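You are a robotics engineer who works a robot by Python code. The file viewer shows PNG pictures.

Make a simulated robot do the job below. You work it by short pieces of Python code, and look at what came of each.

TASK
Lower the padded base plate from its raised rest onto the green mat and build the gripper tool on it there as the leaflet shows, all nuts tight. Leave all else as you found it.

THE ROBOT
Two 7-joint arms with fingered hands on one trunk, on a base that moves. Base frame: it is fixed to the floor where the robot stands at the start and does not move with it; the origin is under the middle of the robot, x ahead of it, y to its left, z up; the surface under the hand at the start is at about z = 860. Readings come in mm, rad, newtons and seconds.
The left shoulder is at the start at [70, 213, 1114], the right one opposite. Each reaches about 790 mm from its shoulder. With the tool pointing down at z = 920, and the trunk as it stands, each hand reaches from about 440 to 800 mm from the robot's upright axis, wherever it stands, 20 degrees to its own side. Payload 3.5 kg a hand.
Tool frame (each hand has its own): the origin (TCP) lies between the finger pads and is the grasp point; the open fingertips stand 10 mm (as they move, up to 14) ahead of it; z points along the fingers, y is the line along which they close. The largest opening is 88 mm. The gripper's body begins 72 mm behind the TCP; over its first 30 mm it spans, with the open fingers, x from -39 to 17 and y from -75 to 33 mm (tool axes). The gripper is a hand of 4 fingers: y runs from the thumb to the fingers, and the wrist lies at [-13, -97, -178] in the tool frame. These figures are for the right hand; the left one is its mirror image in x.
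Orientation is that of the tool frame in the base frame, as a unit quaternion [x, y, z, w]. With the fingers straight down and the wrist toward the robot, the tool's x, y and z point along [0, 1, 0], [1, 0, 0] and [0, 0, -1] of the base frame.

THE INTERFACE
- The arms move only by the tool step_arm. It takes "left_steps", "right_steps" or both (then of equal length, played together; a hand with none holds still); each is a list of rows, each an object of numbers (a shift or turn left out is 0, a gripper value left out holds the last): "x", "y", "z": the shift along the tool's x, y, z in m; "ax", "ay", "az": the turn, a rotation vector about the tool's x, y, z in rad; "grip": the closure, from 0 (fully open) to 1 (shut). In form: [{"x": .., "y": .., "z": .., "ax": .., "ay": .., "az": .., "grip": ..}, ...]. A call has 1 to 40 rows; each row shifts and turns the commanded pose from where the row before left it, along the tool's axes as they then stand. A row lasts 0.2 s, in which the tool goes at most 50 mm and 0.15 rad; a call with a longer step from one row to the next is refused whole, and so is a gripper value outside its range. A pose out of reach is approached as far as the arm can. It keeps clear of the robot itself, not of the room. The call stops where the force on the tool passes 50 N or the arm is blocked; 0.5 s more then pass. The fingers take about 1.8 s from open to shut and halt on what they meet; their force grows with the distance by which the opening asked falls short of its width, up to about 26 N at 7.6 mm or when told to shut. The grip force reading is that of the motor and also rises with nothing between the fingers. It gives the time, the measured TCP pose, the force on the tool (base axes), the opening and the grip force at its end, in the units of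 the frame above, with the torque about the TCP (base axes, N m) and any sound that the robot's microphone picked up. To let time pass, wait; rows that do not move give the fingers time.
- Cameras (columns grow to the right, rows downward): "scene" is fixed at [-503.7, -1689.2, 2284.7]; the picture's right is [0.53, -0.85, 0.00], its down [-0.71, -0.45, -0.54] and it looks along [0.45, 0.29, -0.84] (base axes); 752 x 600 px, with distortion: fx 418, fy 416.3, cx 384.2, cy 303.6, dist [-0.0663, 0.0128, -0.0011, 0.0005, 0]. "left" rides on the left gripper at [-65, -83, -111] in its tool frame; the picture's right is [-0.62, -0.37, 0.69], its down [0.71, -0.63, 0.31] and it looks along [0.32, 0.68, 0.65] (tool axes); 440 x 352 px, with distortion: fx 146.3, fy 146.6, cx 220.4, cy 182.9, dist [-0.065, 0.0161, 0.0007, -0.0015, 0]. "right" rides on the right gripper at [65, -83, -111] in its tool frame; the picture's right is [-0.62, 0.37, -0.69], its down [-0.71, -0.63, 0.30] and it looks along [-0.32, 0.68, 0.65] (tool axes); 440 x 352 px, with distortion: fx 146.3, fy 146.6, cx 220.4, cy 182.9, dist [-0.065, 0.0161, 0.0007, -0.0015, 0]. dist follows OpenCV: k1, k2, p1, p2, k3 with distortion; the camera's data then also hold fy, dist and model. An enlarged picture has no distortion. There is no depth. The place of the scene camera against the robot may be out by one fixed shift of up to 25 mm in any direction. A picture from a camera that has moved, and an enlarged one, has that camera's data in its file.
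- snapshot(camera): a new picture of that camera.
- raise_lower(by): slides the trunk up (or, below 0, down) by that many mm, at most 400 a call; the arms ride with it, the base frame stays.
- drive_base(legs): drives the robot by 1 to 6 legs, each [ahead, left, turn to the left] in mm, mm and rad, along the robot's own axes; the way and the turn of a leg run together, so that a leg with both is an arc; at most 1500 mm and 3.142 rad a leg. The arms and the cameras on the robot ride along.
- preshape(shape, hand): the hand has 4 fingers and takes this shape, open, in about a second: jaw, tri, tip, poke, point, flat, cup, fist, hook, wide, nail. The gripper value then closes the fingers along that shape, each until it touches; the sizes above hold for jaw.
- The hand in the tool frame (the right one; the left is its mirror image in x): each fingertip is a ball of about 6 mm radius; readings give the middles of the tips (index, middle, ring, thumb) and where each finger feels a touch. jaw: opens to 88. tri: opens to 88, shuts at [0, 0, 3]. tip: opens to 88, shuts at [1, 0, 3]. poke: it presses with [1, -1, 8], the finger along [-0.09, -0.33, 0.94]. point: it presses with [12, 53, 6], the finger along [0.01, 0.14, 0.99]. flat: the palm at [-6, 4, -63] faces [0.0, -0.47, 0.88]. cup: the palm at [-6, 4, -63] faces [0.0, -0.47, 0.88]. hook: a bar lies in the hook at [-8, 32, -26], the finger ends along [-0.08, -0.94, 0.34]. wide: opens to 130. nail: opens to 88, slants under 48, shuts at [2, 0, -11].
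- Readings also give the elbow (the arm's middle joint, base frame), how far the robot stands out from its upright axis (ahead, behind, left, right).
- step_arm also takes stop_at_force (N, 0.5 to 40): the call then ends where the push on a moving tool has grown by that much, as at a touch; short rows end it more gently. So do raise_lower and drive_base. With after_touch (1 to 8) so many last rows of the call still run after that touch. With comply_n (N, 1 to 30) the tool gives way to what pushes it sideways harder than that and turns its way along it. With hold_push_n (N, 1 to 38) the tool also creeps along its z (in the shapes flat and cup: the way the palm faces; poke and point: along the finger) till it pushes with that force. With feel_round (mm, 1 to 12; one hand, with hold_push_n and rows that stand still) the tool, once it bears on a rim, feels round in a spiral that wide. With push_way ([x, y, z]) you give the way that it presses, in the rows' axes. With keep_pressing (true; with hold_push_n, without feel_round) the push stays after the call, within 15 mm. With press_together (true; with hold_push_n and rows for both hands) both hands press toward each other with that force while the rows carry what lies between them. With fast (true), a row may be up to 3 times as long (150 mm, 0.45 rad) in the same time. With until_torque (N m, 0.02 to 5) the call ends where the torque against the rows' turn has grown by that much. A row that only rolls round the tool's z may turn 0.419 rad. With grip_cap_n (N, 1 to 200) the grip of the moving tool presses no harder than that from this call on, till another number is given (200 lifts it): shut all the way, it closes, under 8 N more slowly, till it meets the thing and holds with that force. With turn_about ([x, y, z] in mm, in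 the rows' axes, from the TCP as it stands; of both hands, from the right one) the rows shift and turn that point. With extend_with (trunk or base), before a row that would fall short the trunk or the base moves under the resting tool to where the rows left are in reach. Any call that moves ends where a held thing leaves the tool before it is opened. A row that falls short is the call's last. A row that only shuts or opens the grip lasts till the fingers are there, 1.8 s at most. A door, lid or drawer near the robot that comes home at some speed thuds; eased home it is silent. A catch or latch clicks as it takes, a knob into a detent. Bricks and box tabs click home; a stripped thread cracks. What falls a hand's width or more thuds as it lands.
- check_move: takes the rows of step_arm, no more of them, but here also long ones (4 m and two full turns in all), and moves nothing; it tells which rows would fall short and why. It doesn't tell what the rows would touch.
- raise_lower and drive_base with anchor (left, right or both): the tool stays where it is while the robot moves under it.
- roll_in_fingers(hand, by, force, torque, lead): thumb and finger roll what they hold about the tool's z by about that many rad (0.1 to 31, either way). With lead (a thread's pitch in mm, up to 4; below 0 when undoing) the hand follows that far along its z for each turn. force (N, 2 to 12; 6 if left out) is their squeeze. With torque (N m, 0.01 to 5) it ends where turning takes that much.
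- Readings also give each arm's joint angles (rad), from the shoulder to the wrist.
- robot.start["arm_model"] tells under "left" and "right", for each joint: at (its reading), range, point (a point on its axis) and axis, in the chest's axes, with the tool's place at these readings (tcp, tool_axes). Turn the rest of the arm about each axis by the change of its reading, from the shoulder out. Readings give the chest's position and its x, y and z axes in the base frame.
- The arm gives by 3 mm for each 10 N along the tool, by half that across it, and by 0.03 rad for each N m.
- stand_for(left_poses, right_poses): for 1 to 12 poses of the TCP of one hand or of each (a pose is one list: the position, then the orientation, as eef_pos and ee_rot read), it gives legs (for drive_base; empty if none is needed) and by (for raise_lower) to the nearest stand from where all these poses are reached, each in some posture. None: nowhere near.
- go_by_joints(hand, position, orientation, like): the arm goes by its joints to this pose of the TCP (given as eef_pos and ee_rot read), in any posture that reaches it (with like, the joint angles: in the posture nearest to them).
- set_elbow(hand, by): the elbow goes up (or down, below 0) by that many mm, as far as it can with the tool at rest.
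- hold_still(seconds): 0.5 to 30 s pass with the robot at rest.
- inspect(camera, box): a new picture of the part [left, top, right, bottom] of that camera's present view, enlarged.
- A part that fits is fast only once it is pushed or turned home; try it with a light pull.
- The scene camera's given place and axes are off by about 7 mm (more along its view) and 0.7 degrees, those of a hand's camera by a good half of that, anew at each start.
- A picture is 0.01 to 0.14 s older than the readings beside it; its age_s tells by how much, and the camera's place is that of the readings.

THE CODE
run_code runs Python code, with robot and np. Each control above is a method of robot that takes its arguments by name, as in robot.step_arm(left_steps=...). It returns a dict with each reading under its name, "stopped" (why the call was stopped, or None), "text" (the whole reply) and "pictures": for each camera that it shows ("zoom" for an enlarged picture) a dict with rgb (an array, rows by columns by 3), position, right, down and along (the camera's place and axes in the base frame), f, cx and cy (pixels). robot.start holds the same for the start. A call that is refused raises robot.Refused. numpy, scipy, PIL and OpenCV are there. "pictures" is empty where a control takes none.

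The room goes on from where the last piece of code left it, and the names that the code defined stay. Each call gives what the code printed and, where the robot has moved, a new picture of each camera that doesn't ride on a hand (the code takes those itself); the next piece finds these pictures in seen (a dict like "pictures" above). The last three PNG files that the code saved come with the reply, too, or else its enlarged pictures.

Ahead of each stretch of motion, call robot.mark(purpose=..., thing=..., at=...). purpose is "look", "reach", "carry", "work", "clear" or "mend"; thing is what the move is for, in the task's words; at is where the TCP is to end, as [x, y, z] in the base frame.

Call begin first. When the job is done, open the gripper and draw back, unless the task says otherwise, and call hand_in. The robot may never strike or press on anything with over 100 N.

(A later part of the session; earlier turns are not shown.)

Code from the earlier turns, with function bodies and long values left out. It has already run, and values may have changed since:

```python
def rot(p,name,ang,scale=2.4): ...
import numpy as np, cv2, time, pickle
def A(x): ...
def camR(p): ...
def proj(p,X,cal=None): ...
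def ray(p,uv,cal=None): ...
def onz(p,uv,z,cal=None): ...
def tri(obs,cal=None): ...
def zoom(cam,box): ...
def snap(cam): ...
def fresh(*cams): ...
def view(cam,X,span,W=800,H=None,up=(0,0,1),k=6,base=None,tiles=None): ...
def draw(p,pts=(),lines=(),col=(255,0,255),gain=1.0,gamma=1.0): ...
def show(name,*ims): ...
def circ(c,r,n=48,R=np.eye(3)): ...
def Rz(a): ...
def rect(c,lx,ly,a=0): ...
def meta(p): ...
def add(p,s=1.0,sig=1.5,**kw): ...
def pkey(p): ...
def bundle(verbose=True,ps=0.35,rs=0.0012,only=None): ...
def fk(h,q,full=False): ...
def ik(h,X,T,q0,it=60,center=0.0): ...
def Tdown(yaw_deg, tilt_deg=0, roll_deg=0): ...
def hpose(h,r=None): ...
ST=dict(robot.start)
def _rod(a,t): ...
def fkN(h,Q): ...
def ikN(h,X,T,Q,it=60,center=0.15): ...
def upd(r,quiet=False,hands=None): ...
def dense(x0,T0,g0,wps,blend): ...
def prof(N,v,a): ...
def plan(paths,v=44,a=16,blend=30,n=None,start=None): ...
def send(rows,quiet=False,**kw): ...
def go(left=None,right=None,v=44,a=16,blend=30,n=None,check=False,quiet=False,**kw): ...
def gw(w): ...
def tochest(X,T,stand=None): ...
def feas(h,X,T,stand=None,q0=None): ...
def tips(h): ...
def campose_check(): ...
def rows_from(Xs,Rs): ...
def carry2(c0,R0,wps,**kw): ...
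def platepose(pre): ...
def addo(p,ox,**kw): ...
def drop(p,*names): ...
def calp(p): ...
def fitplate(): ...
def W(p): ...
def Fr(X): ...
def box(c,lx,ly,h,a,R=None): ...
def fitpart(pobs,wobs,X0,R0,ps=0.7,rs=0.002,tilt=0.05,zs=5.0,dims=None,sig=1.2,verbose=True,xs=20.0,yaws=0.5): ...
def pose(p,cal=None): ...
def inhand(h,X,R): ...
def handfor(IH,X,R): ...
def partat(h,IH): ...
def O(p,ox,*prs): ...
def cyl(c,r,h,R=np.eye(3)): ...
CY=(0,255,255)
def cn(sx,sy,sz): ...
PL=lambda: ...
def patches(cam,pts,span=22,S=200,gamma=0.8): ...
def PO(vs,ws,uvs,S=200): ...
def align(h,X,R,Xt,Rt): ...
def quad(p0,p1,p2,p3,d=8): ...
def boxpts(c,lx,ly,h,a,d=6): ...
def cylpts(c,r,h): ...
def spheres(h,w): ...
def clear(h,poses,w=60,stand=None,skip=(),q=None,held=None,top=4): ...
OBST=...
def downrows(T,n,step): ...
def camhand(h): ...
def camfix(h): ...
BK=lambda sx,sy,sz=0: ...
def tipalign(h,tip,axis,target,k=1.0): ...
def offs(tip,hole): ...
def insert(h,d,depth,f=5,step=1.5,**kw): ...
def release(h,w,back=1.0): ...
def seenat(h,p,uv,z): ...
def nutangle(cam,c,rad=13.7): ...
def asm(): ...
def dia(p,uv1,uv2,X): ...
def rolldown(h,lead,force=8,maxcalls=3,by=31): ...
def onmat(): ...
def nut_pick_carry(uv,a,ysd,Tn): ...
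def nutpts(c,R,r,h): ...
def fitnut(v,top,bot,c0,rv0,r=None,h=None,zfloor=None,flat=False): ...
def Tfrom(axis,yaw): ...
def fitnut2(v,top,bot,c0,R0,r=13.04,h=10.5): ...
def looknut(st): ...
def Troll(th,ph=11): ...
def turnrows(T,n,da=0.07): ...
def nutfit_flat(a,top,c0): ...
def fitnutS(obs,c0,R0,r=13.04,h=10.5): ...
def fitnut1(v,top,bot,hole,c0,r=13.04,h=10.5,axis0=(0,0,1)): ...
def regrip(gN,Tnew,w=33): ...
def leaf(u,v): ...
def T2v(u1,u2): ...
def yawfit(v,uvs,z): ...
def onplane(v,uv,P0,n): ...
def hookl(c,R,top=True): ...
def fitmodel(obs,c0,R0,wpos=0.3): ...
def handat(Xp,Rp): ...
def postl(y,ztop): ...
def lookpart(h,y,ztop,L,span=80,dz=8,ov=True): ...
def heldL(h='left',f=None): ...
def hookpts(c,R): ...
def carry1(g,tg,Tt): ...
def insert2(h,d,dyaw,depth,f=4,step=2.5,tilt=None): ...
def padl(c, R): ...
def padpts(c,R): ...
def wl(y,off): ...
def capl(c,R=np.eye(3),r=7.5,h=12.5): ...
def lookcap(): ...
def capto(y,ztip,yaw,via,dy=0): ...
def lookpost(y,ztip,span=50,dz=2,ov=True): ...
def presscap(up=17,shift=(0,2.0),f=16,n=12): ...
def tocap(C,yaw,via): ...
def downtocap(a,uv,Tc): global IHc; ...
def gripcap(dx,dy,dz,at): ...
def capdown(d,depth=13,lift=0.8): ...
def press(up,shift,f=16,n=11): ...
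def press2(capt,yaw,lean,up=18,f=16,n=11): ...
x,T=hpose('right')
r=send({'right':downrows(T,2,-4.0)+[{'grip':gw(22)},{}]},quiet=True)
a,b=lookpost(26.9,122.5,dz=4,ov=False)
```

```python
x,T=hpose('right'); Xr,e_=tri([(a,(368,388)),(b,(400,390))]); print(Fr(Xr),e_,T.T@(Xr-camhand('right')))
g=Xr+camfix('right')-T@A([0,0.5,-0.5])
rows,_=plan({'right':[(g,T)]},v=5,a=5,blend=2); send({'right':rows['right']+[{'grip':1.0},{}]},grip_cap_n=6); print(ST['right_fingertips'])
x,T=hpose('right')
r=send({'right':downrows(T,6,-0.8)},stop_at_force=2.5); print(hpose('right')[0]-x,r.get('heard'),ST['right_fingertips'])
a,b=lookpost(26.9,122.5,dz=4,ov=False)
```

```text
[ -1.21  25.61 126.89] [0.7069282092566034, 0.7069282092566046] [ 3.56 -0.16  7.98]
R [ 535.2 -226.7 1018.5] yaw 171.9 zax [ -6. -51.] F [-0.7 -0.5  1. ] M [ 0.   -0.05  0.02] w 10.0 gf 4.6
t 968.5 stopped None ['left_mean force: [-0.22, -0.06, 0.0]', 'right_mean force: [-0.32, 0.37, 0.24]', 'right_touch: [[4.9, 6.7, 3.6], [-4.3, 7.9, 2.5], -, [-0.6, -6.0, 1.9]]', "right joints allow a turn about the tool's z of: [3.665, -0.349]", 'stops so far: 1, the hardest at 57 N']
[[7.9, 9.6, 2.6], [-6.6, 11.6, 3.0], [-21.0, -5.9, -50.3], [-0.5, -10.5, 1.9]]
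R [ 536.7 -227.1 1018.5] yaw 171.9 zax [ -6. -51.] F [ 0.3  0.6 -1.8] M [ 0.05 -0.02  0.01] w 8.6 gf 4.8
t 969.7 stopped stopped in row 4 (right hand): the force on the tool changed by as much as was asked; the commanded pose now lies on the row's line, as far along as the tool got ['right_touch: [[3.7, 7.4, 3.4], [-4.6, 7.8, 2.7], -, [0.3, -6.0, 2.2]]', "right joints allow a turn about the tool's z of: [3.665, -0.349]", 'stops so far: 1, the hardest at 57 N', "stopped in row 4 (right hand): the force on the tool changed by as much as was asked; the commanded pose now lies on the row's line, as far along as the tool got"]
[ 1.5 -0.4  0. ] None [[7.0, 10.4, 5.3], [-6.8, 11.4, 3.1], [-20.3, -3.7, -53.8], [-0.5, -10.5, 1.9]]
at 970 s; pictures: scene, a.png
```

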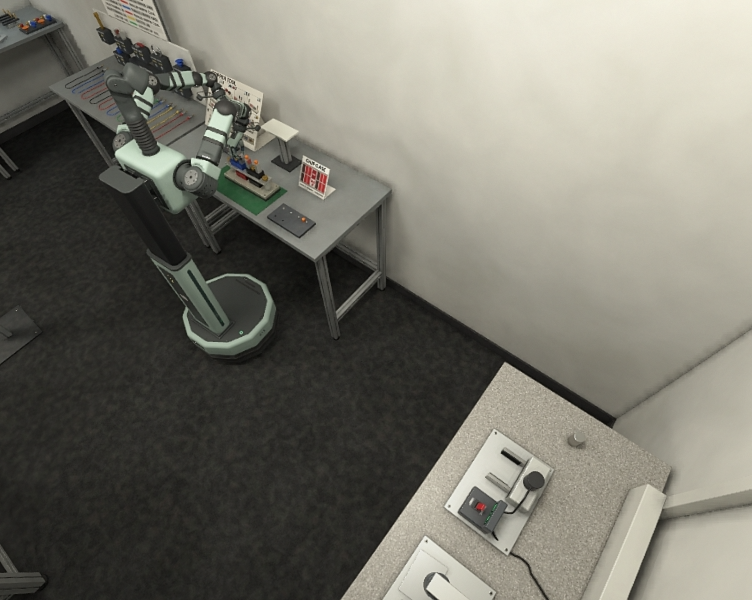

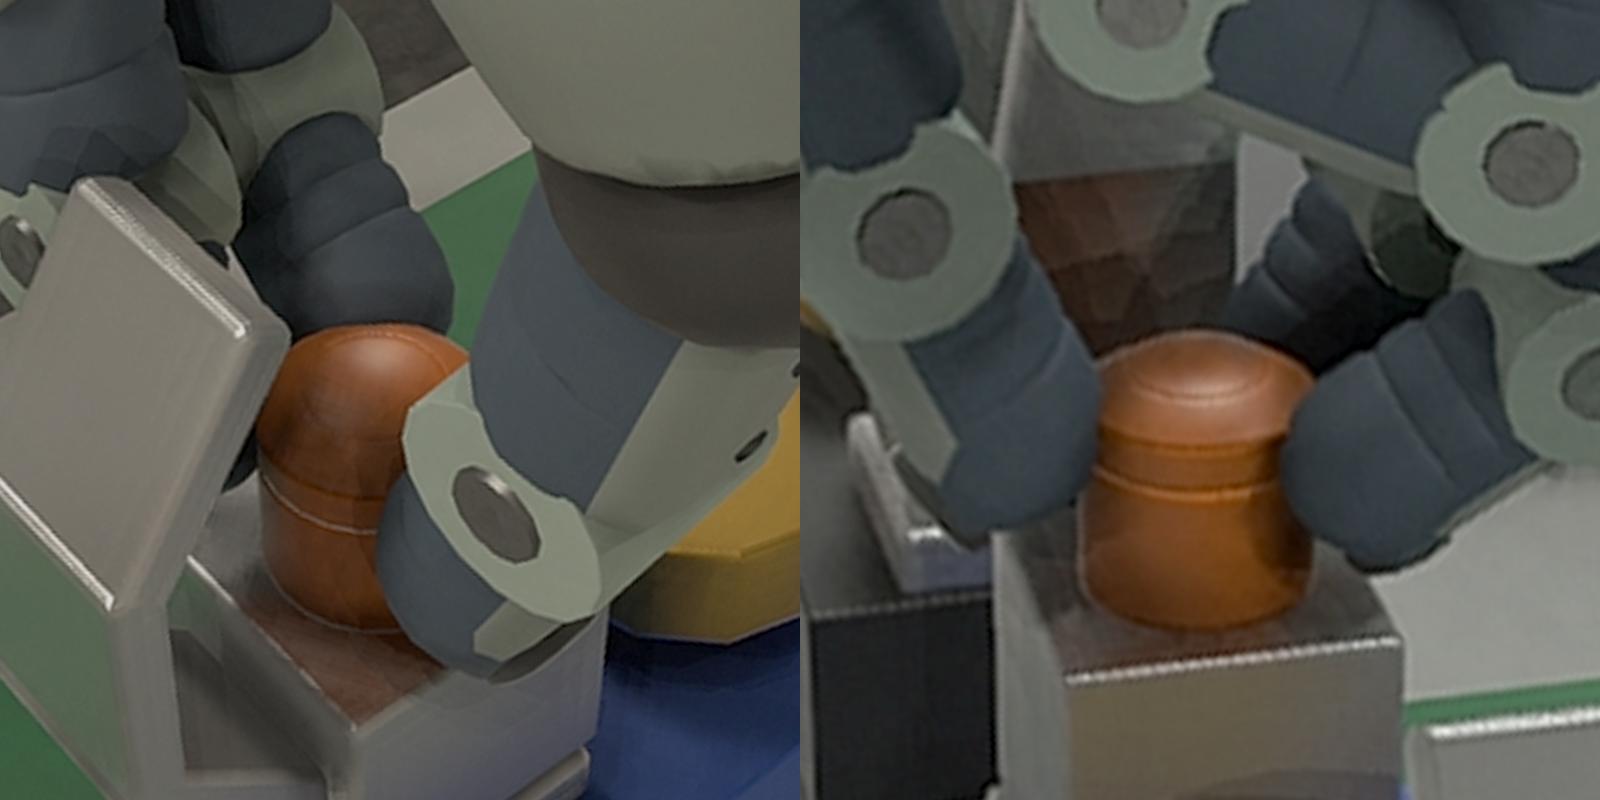

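```python
robot.mark(purpose='clear',thing='cap',at=[536,-222,1070])
r=send({'right':[{'grip':gw(22)},{}]},quiet=True); print(r.get('heard'),ST['right_grip_width'])
OBST['capHI']=A([W([dx,26.3+dy,z_]) for dx in(-7,0,7) for dy in(-7,0,7) for z_ in(115,129)])
C4=A([460,-644,887.5]); x,T=hpose('right'); Tc=Tdown(8); g=C4-Tc@A([0,2.0,0])
robot.mark(purpose='reach',thing='cap',at=[float(v) for v in C4])
RP=[(x+[0,4,22],T,gw(24)),(x+[4,6,55],Tdown(168)),([560,-290,1090],Tdown(150),gw(26)),([560,-420,1075],Tdown(100)),([510,-570,990],Tdown(40),gw(28)),(g+[2,3,55],Tc,gw(28)),(g+[0,0,22],Tc,gw(28))]
rows,P=plan({'right':RP},v=42,a=10,blend=14); clear('right',P['right'],24); print(len(rows['right']),robot.check_move(right_steps=rows['right']+[{'z':0.025}])['text'][:100])
send(rows); print(ST['right_fingertips'])
fresh('right'); a=view('right',C4+[0,0,-4],60,800,800)
show('a.png',draw(a,[C4],capl(C4),col=CY,gamma=0.8))
```

```text
None 21.0
right rows 29 joint margin 0.11 [('capHI', (1, 'finger', 1)), ('blue', (4, 'finger', 0)), ('hookI', (5, 'finger', 0)), ('hookO', (23, 'finger', 0))]
29 every row is in reach
right fingertips at the last pose, as now bent (base frame): [[474.0, -634.0, 
R [ 456.4 -643.6  909.6] yaw 7.9 zax [ 2. -1.] F [-0.5 -1.2 -0.9] M [-0.02  0.01 -0.02] w 26.5 gf 0.0
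t 977.6 stopped None ["right joints allow a turn about the tool's z of: [0.698, -3.142]", 'stops so far: 1, the hardest at 57 N']
[[7.7, 20.1, 3.5], [-7.0, 20.0, 3.3], [-21.5, -6.0, -47.3], [-0.2, -20.4, 2.8]]
at 978 s; pictures: scene, a.png
```

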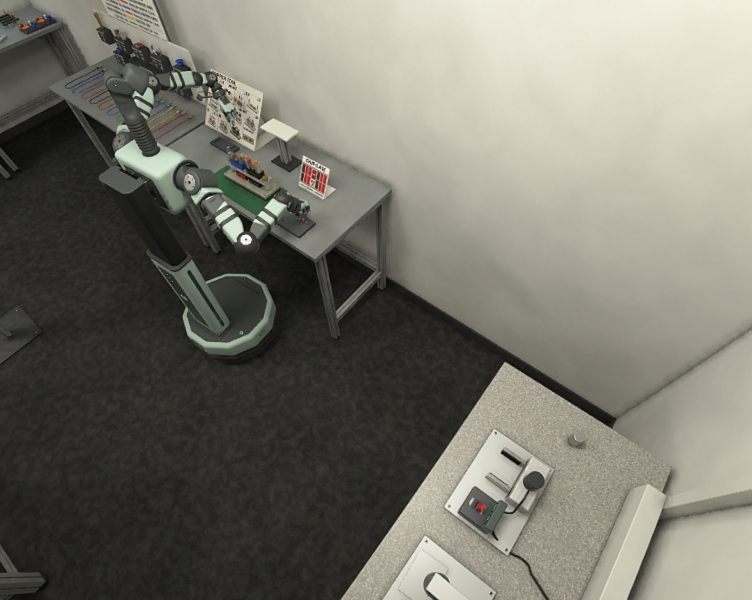

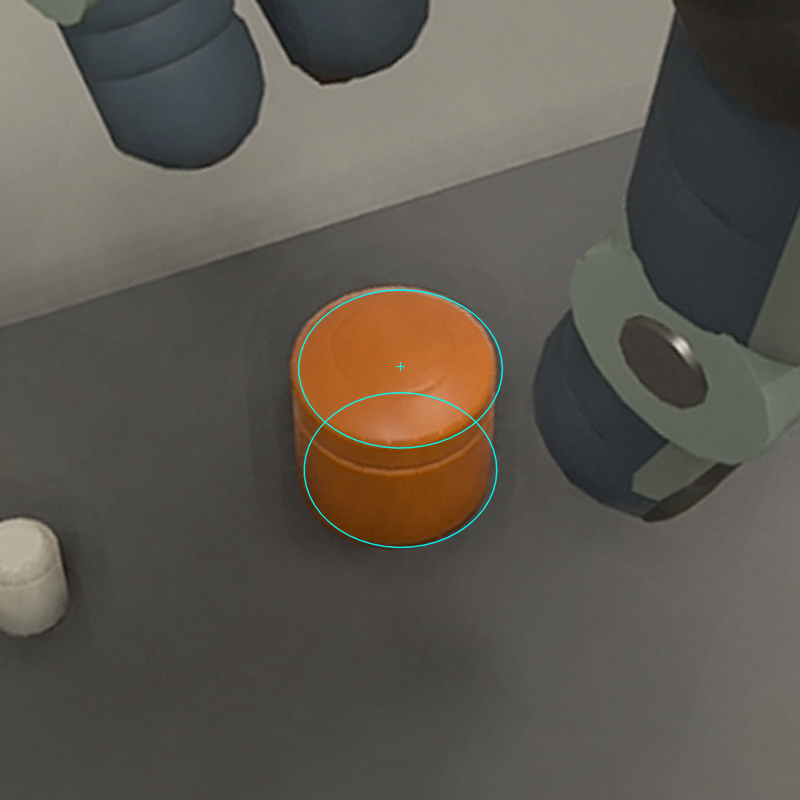

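```python
a,b=downtocap(a,(394,365),Tc)
```

```text
seen [ 459.89 -641.98  887.5 ] camfix [-0.43  1.69 -0.01]
R [ 459.4 -642.9  887. ] yaw 7.9 zax [ 2. -1.] F [ 0.2  0.  -0.4] M [ 0.   -0.01 -0.01] w 25.4 gf 0.1
t 979.8 stopped None ["right joints allow a turn about the tool's z of: [0.698, -3.142]", 'stops so far: 1, the hardest at 57 N']
[[7.5, 19.3, 4.4], [-7.4, 18.7, 3.7], [-21.5, -6.0, -47.3], [-0.4, -20.0, 2.9]]
camhand [ 459.83 -642.39  887.61]
at 980 s; pictures: scene, a.png
```

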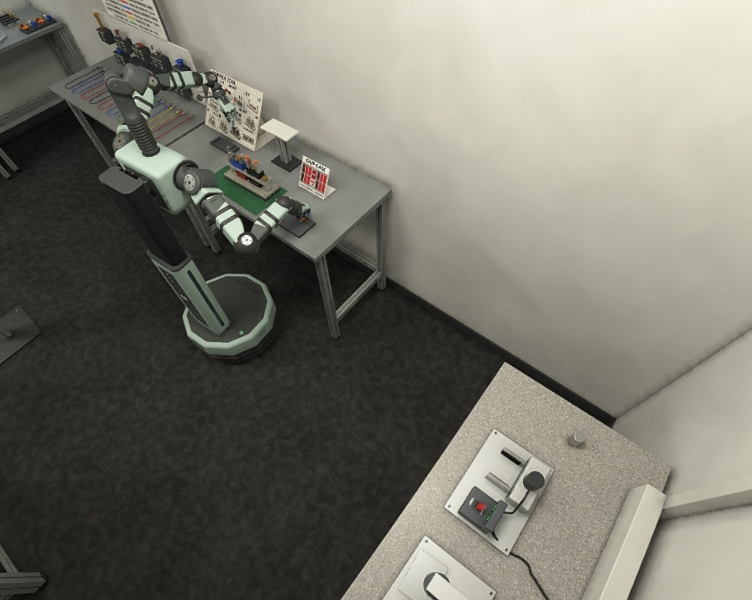

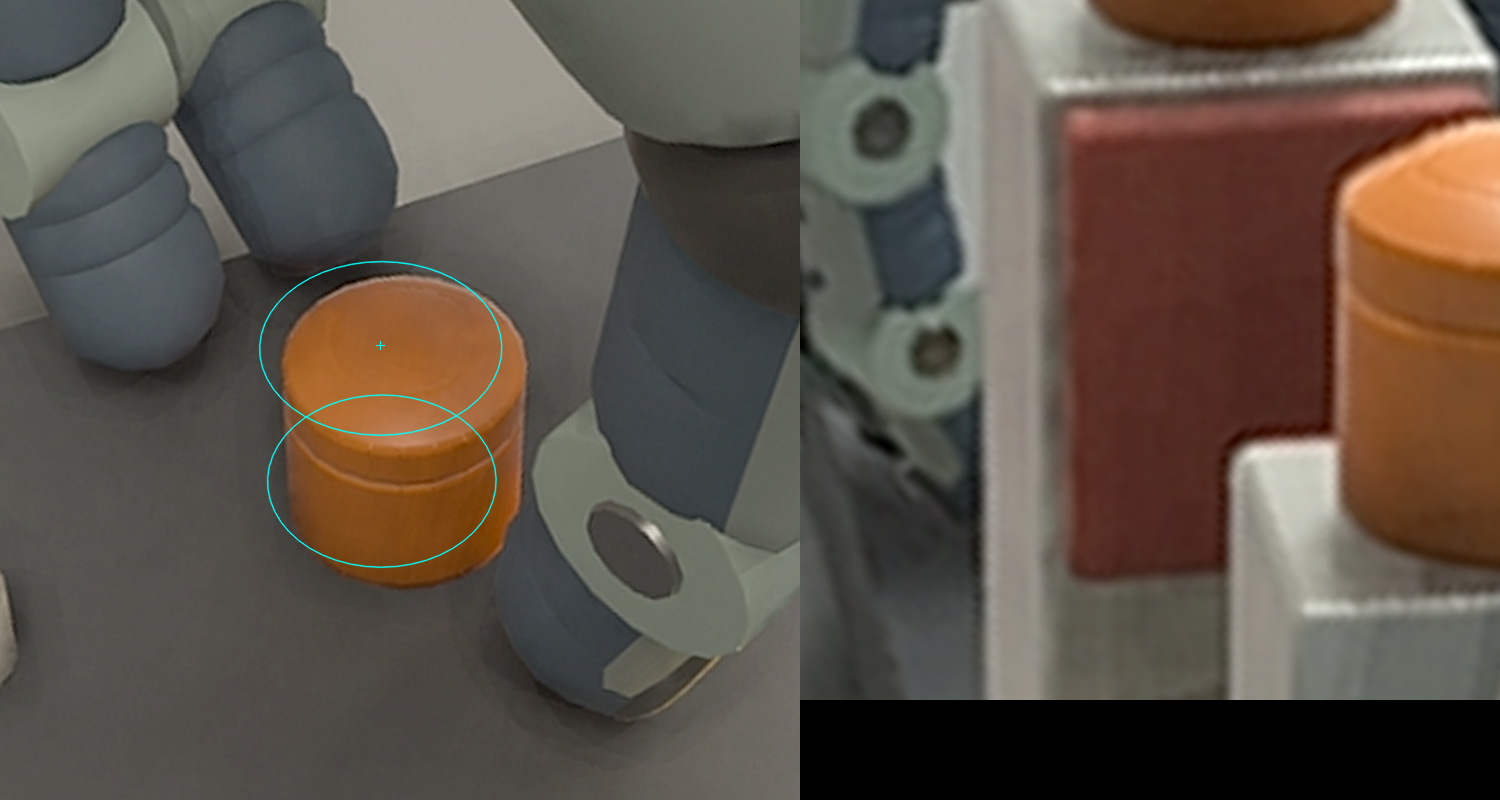

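```python
IHc=A([0,1.2,-0.8])
a=gripcap(0,-1.5,0,W([0,88.7,123]))
```

```text
R [ 457.9 -642.7  887.5] yaw 7.9 zax [ 2. -1.] F [ 0.6 -0.4 -0.4] M [0.01 0.   0.02] w 8.4 gf 6.8
t 981.5 stopped None ['left_mean force: [0.13, 0.29, 0.24]', 'right_mean force: [-0.32, 0.09, 0.4]', 'right_touch: [[3.7, 4.4, 5.0], [-4.6, 6.9, 3.5], -, [-1.3, -6.6, 2.2]]', "right joints allow a turn about the tool's z of: [0.698, -3.142]", 'stops so far: 1, the hardest at 57 N']
[[7.1, 6.8, 4.0], [-7.9, 10.2, 2.6], [-21.1, -6.0, -49.3], [-0.3, -12.0, 2.1]]
R [ 458.3 -642.3  916.4] yaw 7.9 zax [ 2. -1.] F [ 0.7  0.2 -0.9] M [ 0.    0.02 -0.02] w 9.7 gf 6.2
t 983.0 stopped None ['right_touch: [[2.8, 3.6, 3.0], [-4.9, 6.0, 2.8], -, [-1.5, -8.5, 2.2]]', "right joints allow a turn about the tool's z of: [0.698, -3.142]", 'stops so far: 1, the hardest at 57 N']
[[6.4, 6.8, 2.8], [-7.9, 10.2, 2.6], [-21.2, -3.8, -55.1], [-0.3, -12.0, 2.1]]
at 983 s; pictures: scene, a.png
```

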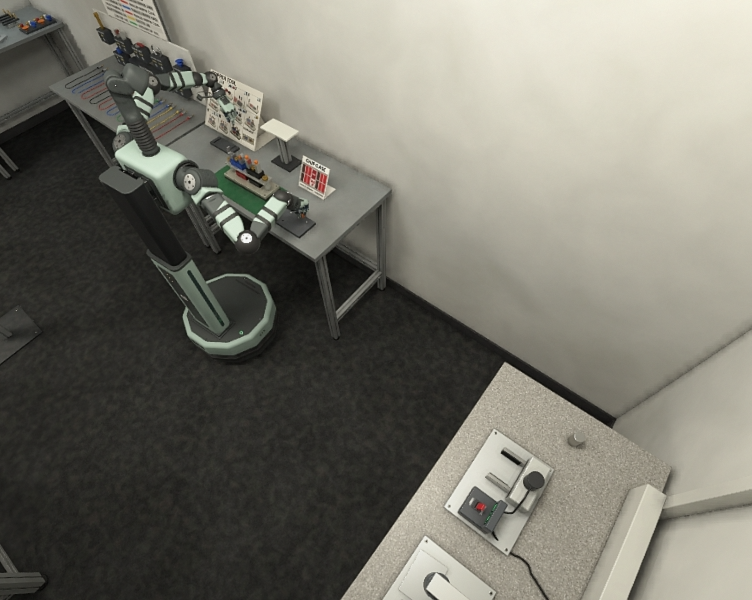

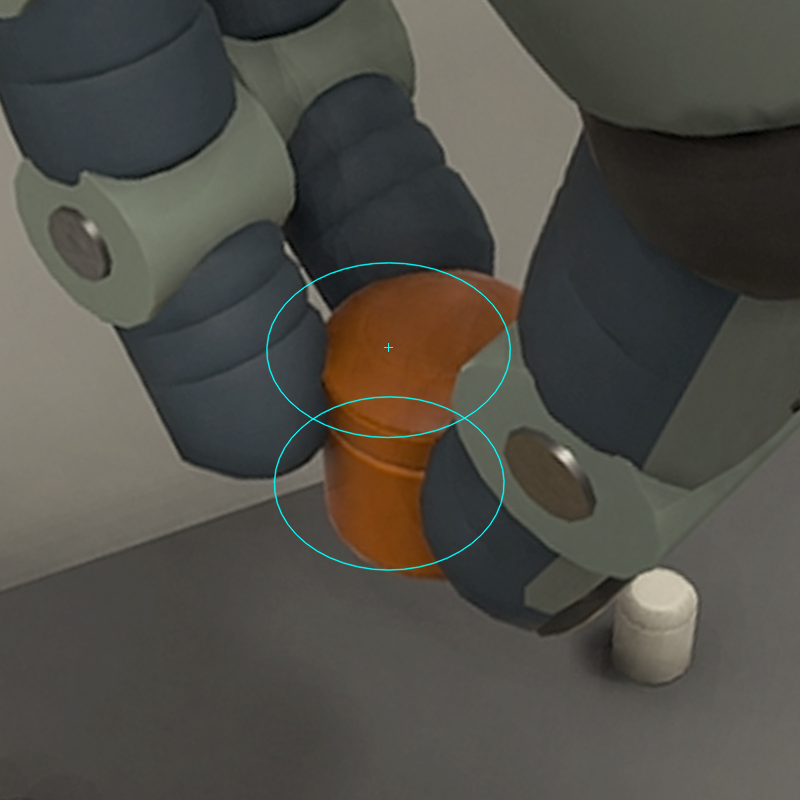

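```python
IHc=A([-2.7,-1.1,-0.8]); Tt=Tdown(-13); tg=W([0.3,88.4,122.5+3.5+12.5])-Tt@IHc
RP=[([520,-560,975],Tdown(5)),([570,-420,1070],Tdown(0)),([566,-270,1088],Tdown(-8)),(tg+[6,-16,36],Tt),(tg+[0,-8,10],Tt),(tg+[0,-1.0,0],Tt)]
rows,P=plan({'right':RP},v=36,a=7,blend=14); clear('right',P['right'],16,held=cylpts([-2.7,-1,11.7],7.5,12.5)); print(len(rows['right']),robot.check_move(right_steps=rows['right'])['text'][:100])
send(rows); print(ST['right_fingertips'])
a,b=lookpost(88.4,122.5)
```

```text
right rows 22 joint margin 0.10 [('blue', (4, 'held', 22)), ('hookO', (4, 'thumb', 22)), ('capHI', (24, 'finger', 21)), ('hookI', (27, 'held', 17))]
22 every row is in reach
right fingertips at the last pose, as now bent (base frame): [[545.0, -157.0, 
R [ 536.  -163.  1028.7] yaw -12.8 zax [-2.  3.] F [ 0.7 -0.4 -0.5] M [-0.01 -0.01  0.02] w 7.3 gf 7.2
t 988.6 stopped None ['right_touch: [[4.4, 4.2, 3.7], [-5.2, 7.1, 2.9], -, [-0.3, -6.4, 2.5]]', "right joints allow a turn about the tool's z of: [0.0, -3.491]", 'stops so far: 1, the hardest at 57 N']
[[8.7, 6.4, 2.6], [-7.7, 10.0, 3.2], [-22.5, -3.5, -55.6], [0.2, -11.4, 1.9]]
at 989 s; pictures: scene, a.png
```

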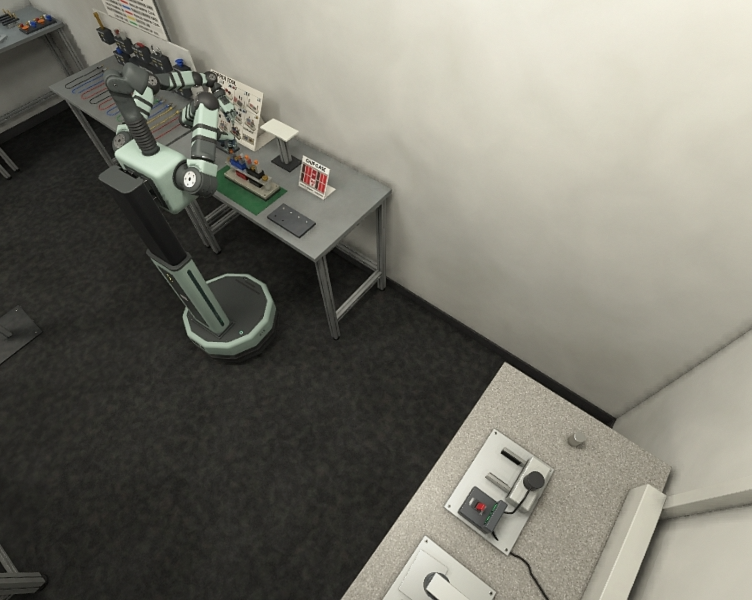

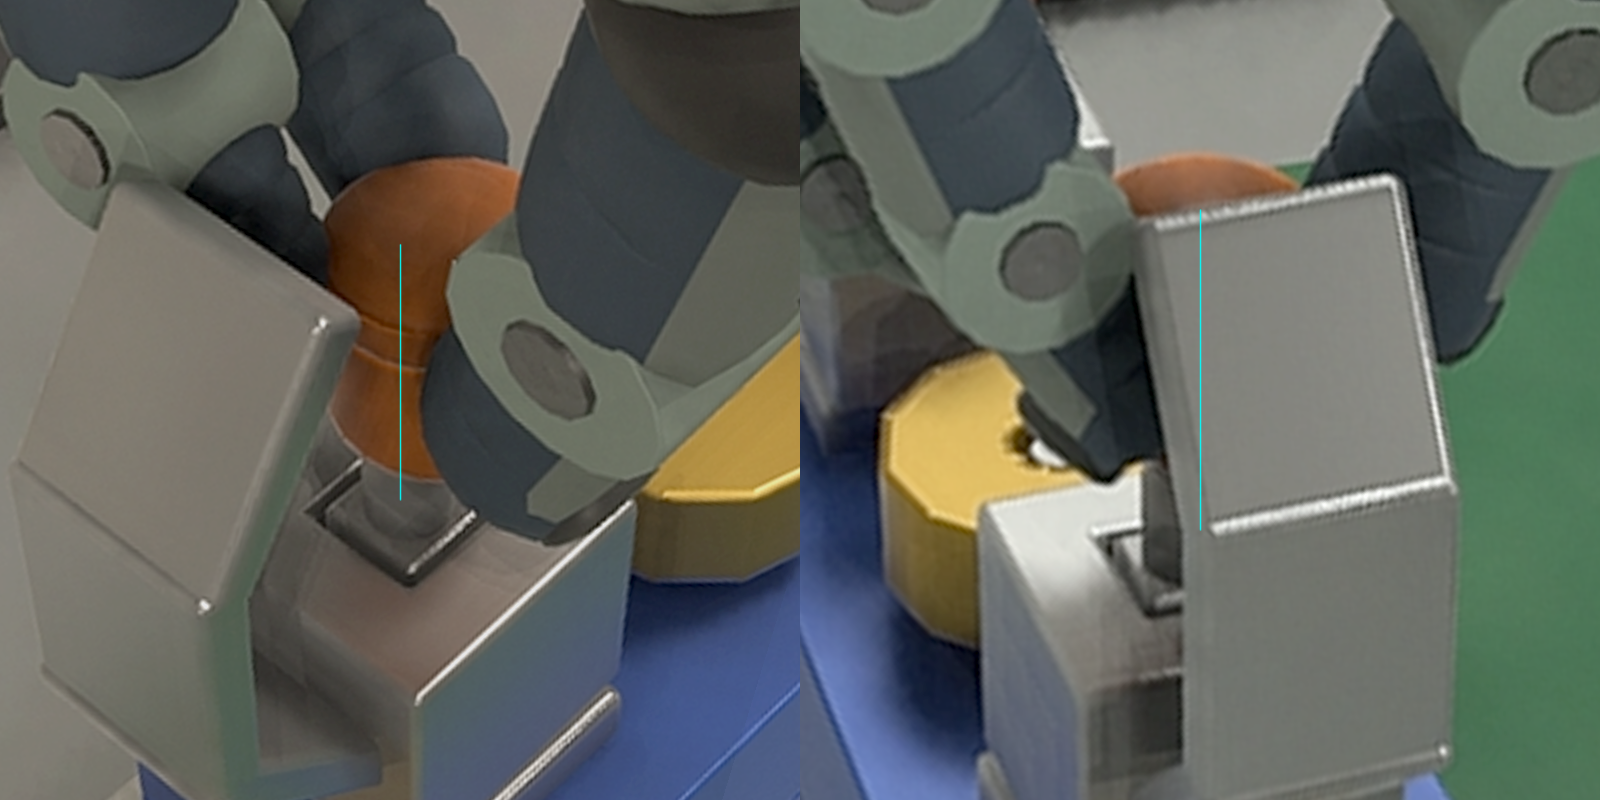

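```python
Xr,e2=tri([(a,(452,245)),(b,(405,221))]); Xp,e3=tri([(a,(408,505)),(b,(390,556))])
Xb=onz(a,(446,395),Xr[2]-12.9)
print(Fr(Xr),Fr(Xb),Fr(Xp),e2,e3,Xp-Xr,Xp-Xb); x,T=hpose('right'); print(T.T@(Xr-camhand('right')))
```

```text
[ -1.39  85.11 135.99] [ -1.3   85.22 123.09] [  0.17  87.17 111.93] [0.5000924979439066, 0.5000924979438048] [0.28138528751314135, 0.2813852875132391] [  1.68   1.95 -24.06] [  1.59   1.85 -11.16]
[-4.01  0.3   0.97]
at 989 s; pictures: none, as the robot has not moved
```

```python
d=A([1.6,1.9,0]); dd=T.T@A([d[0],d[1],-0.8])/1000
rows=[dict(x=float(dd[0]),y=float(dd[1]),z=float(dd[2])),{}]+downrows(T,10,1.3)
r=send({'right':rows},stop_at_force=6); print(x-hpose('right')[0],'HEARD',r.get('heard'), ST['right_fingertips'])
a,b=lookpost(88.4,122.5,dz=-2,ov=False)
```

```text
R [ 538.8 -161.8 1016.4] yaw -12.9 zax [-1.  2.] F [-0.4 -0.6  3.5] M [-0.01  0.    0.  ] w 7.3 gf 7.0
t 991.4 stopped None ['right_touch: [[3.8, 3.6, 1.7], [-5.8, 8.1, 2.4], -, [-1.3, -6.9, 1.9]]', "right joints allow a turn about the tool's z of: [0.0, -3.491]", 'stops so far: 1, the hardest at 57 N']
[-2.8 -1.2 12.3] HEARD None [[7.0, 5.2, 2.6], [-7.7, 10.0, 3.2], [-22.5, -3.5, -55.6], [0.2, -11.4, 1.9]]
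at 991 s; pictures: scene, a.png
```

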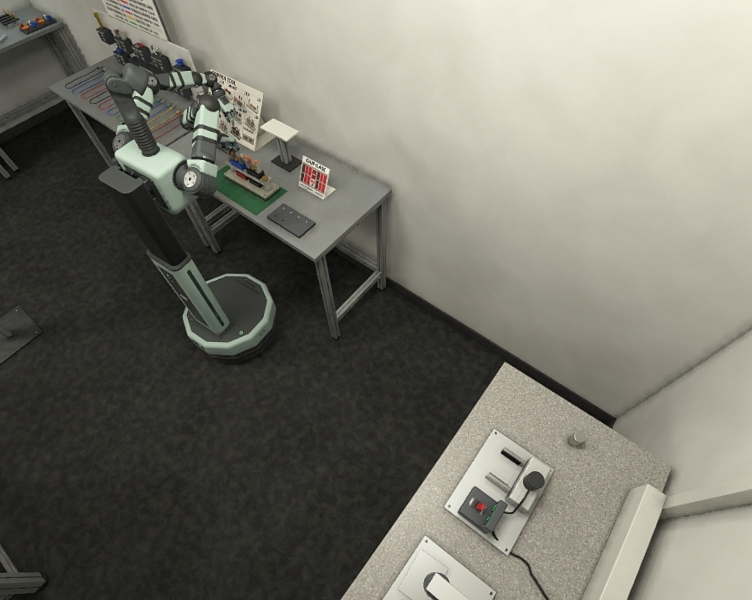

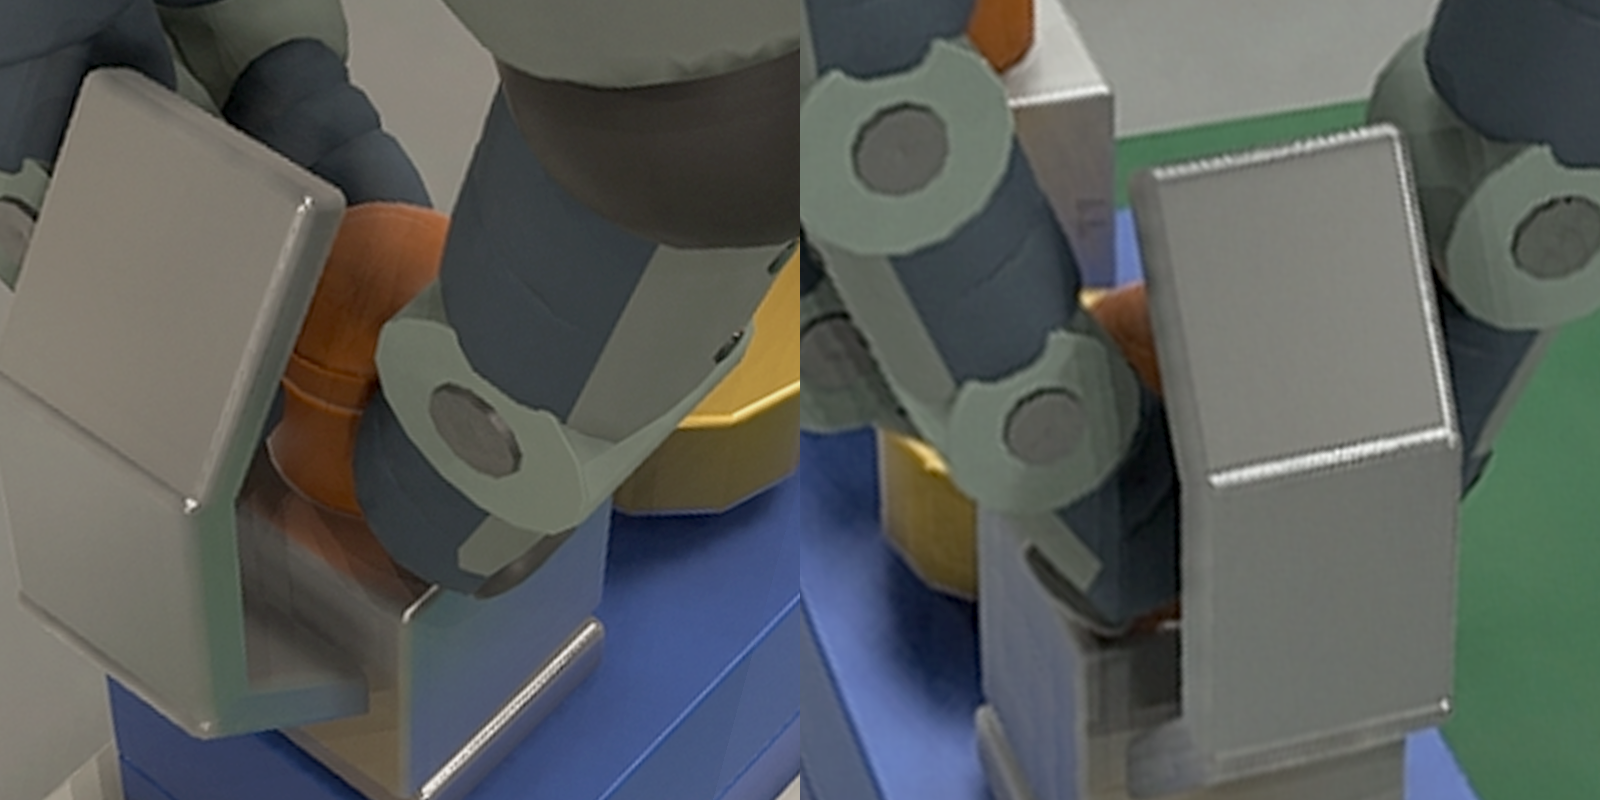

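```python
def press3(capt,yaw,lean,up=17,f=16,n=11):
    x,T=hpose('right'); robot.mark(purpose='work',thing='cap',at=[float(v) for v in x+[0,0,12]])
    cx=x+T@A([capt[0],capt[1],5]); t=np.radians(yaw); p=np.radians(lean)
    T1=Tfrom([np.sin(t)*np.sin(p),-np.cos(t)*np.sin(p),np.cos(p)],yaw)
    g=A([cx[0],cx[1],x[2]+up-8])-T1@A([2.3,0,8])
    r1=downrows(T,1,-1.5); r1[0]['grip']=gw(21); r=send({'right':r1+[{}]},grip_cap_n=8,quiet=True); print('open',r.get('heard'),ST['right_grip_width'])
    rows,_=plan({'right':[(g+[0,0,-7],T1),(g,T1)]},v=8,a=8,blend=2)
    r=send({'right':rows['right']+[{'grip':1.0}]},quiet=True); print(ST['right_fingertips'],hpose('right')[0]-x,ST['right_ft_force'],r.get('heard'))
    x,T=hpose('right')
    r=send({'right':downrows(T,n,1.5)},stop_at_force=f); print(x-hpose('right')[0],'HEARD',r.get('heard'))
press3((-3,-0.3),-13,3)
a,b=lookpost(88.4,122.5,dz=4,ov=False)
```

```text
open None 11.2
[[8.1, 2.0, 3.9], [-7.5, 2.2, 3.3], [-20.9, -6.0, -48.9], [0.4, -3.7, 1.2]] [-1.6 -5.6 17.1] [-1.0, -0.1, -0.8] snap
R [ 536.4 -168.8 1027.8] yaw -13.3 zax [23. 49.] F [0.4 0.6 1.8] M [ 0.03 -0.01  0.  ] w 0.0 gf 5.4
t 997.9 stopped stopped in row 11 (right hand): the force on the tool changed by as much as was asked; the commanded pose now lies on the row's line, as far along as the tool got ["right joints allow a turn about the tool's z of: [0.175, -3.491]", 'stops so far: 1, the hardest at 57 N', "stopped in row 11 (right hand): the force on the tool changed by as much as was asked; the commanded pose now lies on the row's line, as far along as the tool got"]
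[0.8 1.4 5.7] HEARD None
at 998 s; pictures: scene, a.png
```

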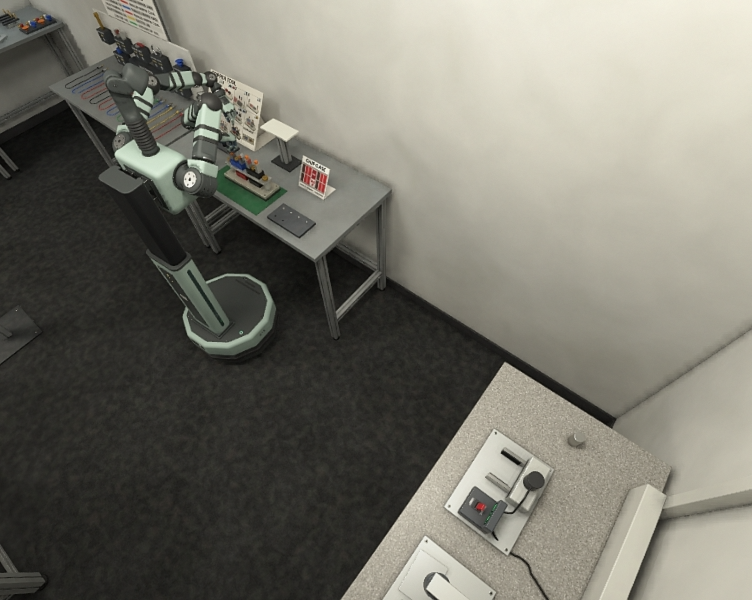

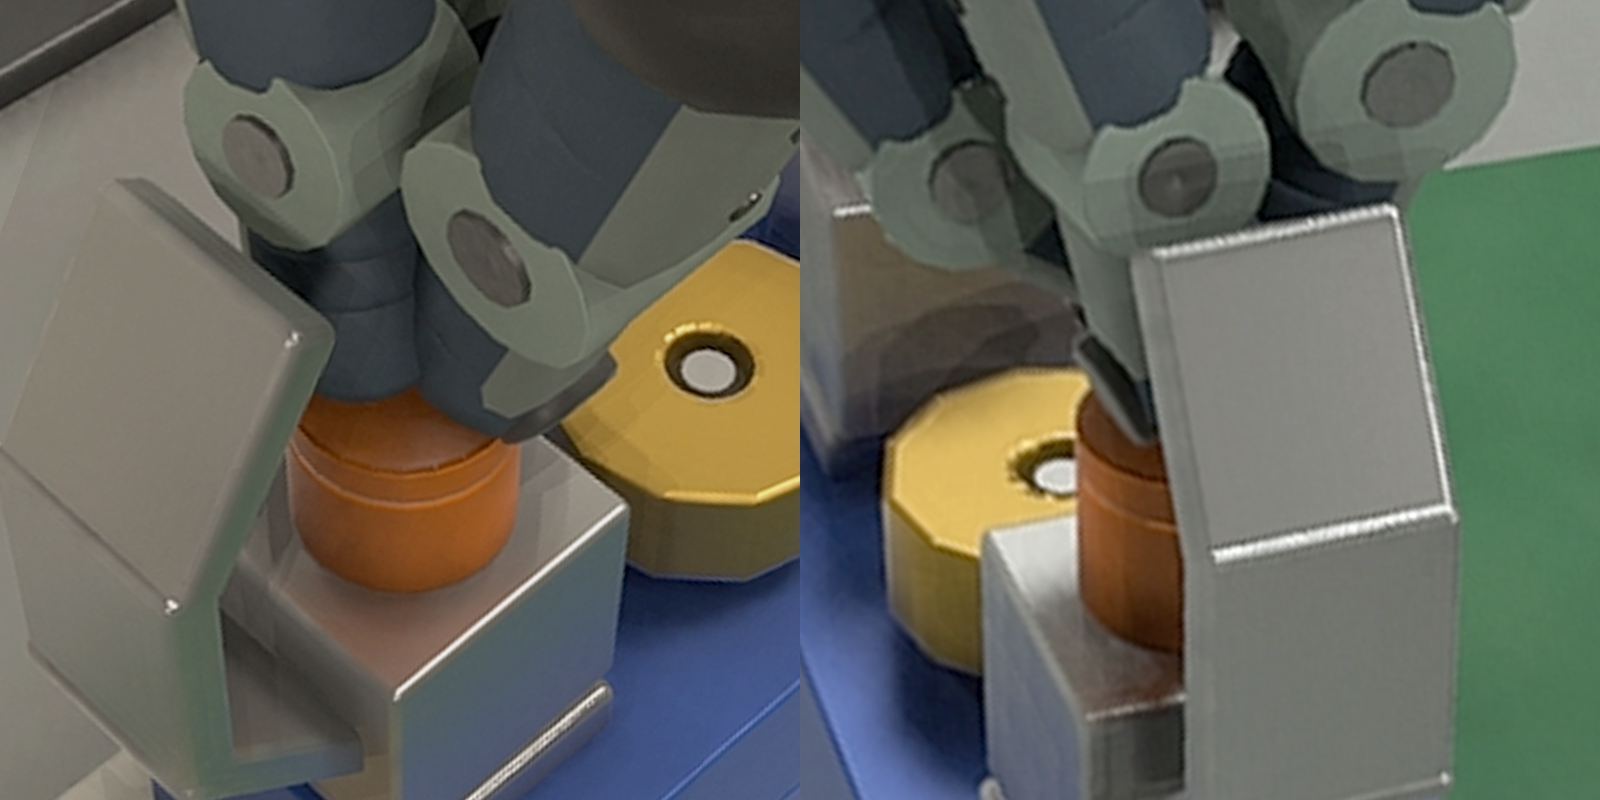

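```python
x,T=hpose('right'); xl,Tl=hpose('left')
robot.mark(purpose='clear',thing='gripper tool',at=[500,-540,1100])
RP=[(x+[0,-3,22],T,gw(6)),(x+[0,-14,62],Tdown(-8),gw(24)),([535,-330,1118],Tdown(12),gw(70)),([500,-540,1105],Tdown(40),0.0)]
LP=[([620,10,1085],Tdown(-80),gw(60)),([520,60,1100],Tdown(-55),0.0)]
rows,P=plan({'right':RP,'left':LP},v=38,a=9,blend=18); clear('right',P['right'],40); clear('left',P['left'],88)
print(len(rows['right']),robot.check_move(right_steps=rows['right'],left_steps=rows['left'])['text'][:100])
for h in rows: rows[h]+= [{'grip':0.0}]
r=send(rows); print(r.get('heard'))
fresh('left','right','scene')
Cc=W([0,0,70])
v1=view('scene',Cc,380,1300,1000); show('a.png',draw(v1,[],[],gamma=0.8))
v2=view('right',Cc,330,900,1000); v3=view('left',Cc,330,900,1000); show('b.png',draw(v2,[],[],gamma=0.8),draw(v3,[],[],gamma=0.8))
v4=view('scene',leaf(0.25,0.17),260,1100,900); show('c.png',draw(v4,[],[]))
```

```text
right rows 16 joint margin 0.15 [('blue', (17, 'thumb', 0)), ('hookO', (17, 'thumb', 2)), ('capHI', (21, 'finger', 0)), ('hookI', (23, 'finger', 0))]
left rows 16 joint margin 0.00 [('shelf', (84, 'finger', 0)), ('hookO', (118, 'finger', 3)), ('leaflet', (126, 'finger', 0)), ('blue', (135, 'finger', 1))]
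16 every row is in reach
left fingertips at the last pose, as now bent (base frame): [[530.0, 43.0, 109
R [ 504.1 -537.4 1105.7] yaw 40.3 zax [-8.  6.] F [ 0.1 -0.1 -0.5] M [0.03 0.01 0.04] w 82.8 gf 0.1
L [ 519.8   57.1 1099.1] yaw -55.1 zax [0. 0.] F [-0.3  0.   0.3] M [ 0.01  0.02 -0.01] w 81.4 gf 0.1
t 1002.5 stopped None ["left joints allow a turn about the tool's z of: [2.443, -1.571]", "right joints allow a turn about the tool's z of: [4.712, -2.793]", 'stops so far: 1, the hardest at 57 N']
None
at 1021 s; pictures: scene, a.png, b.png, c.png
```

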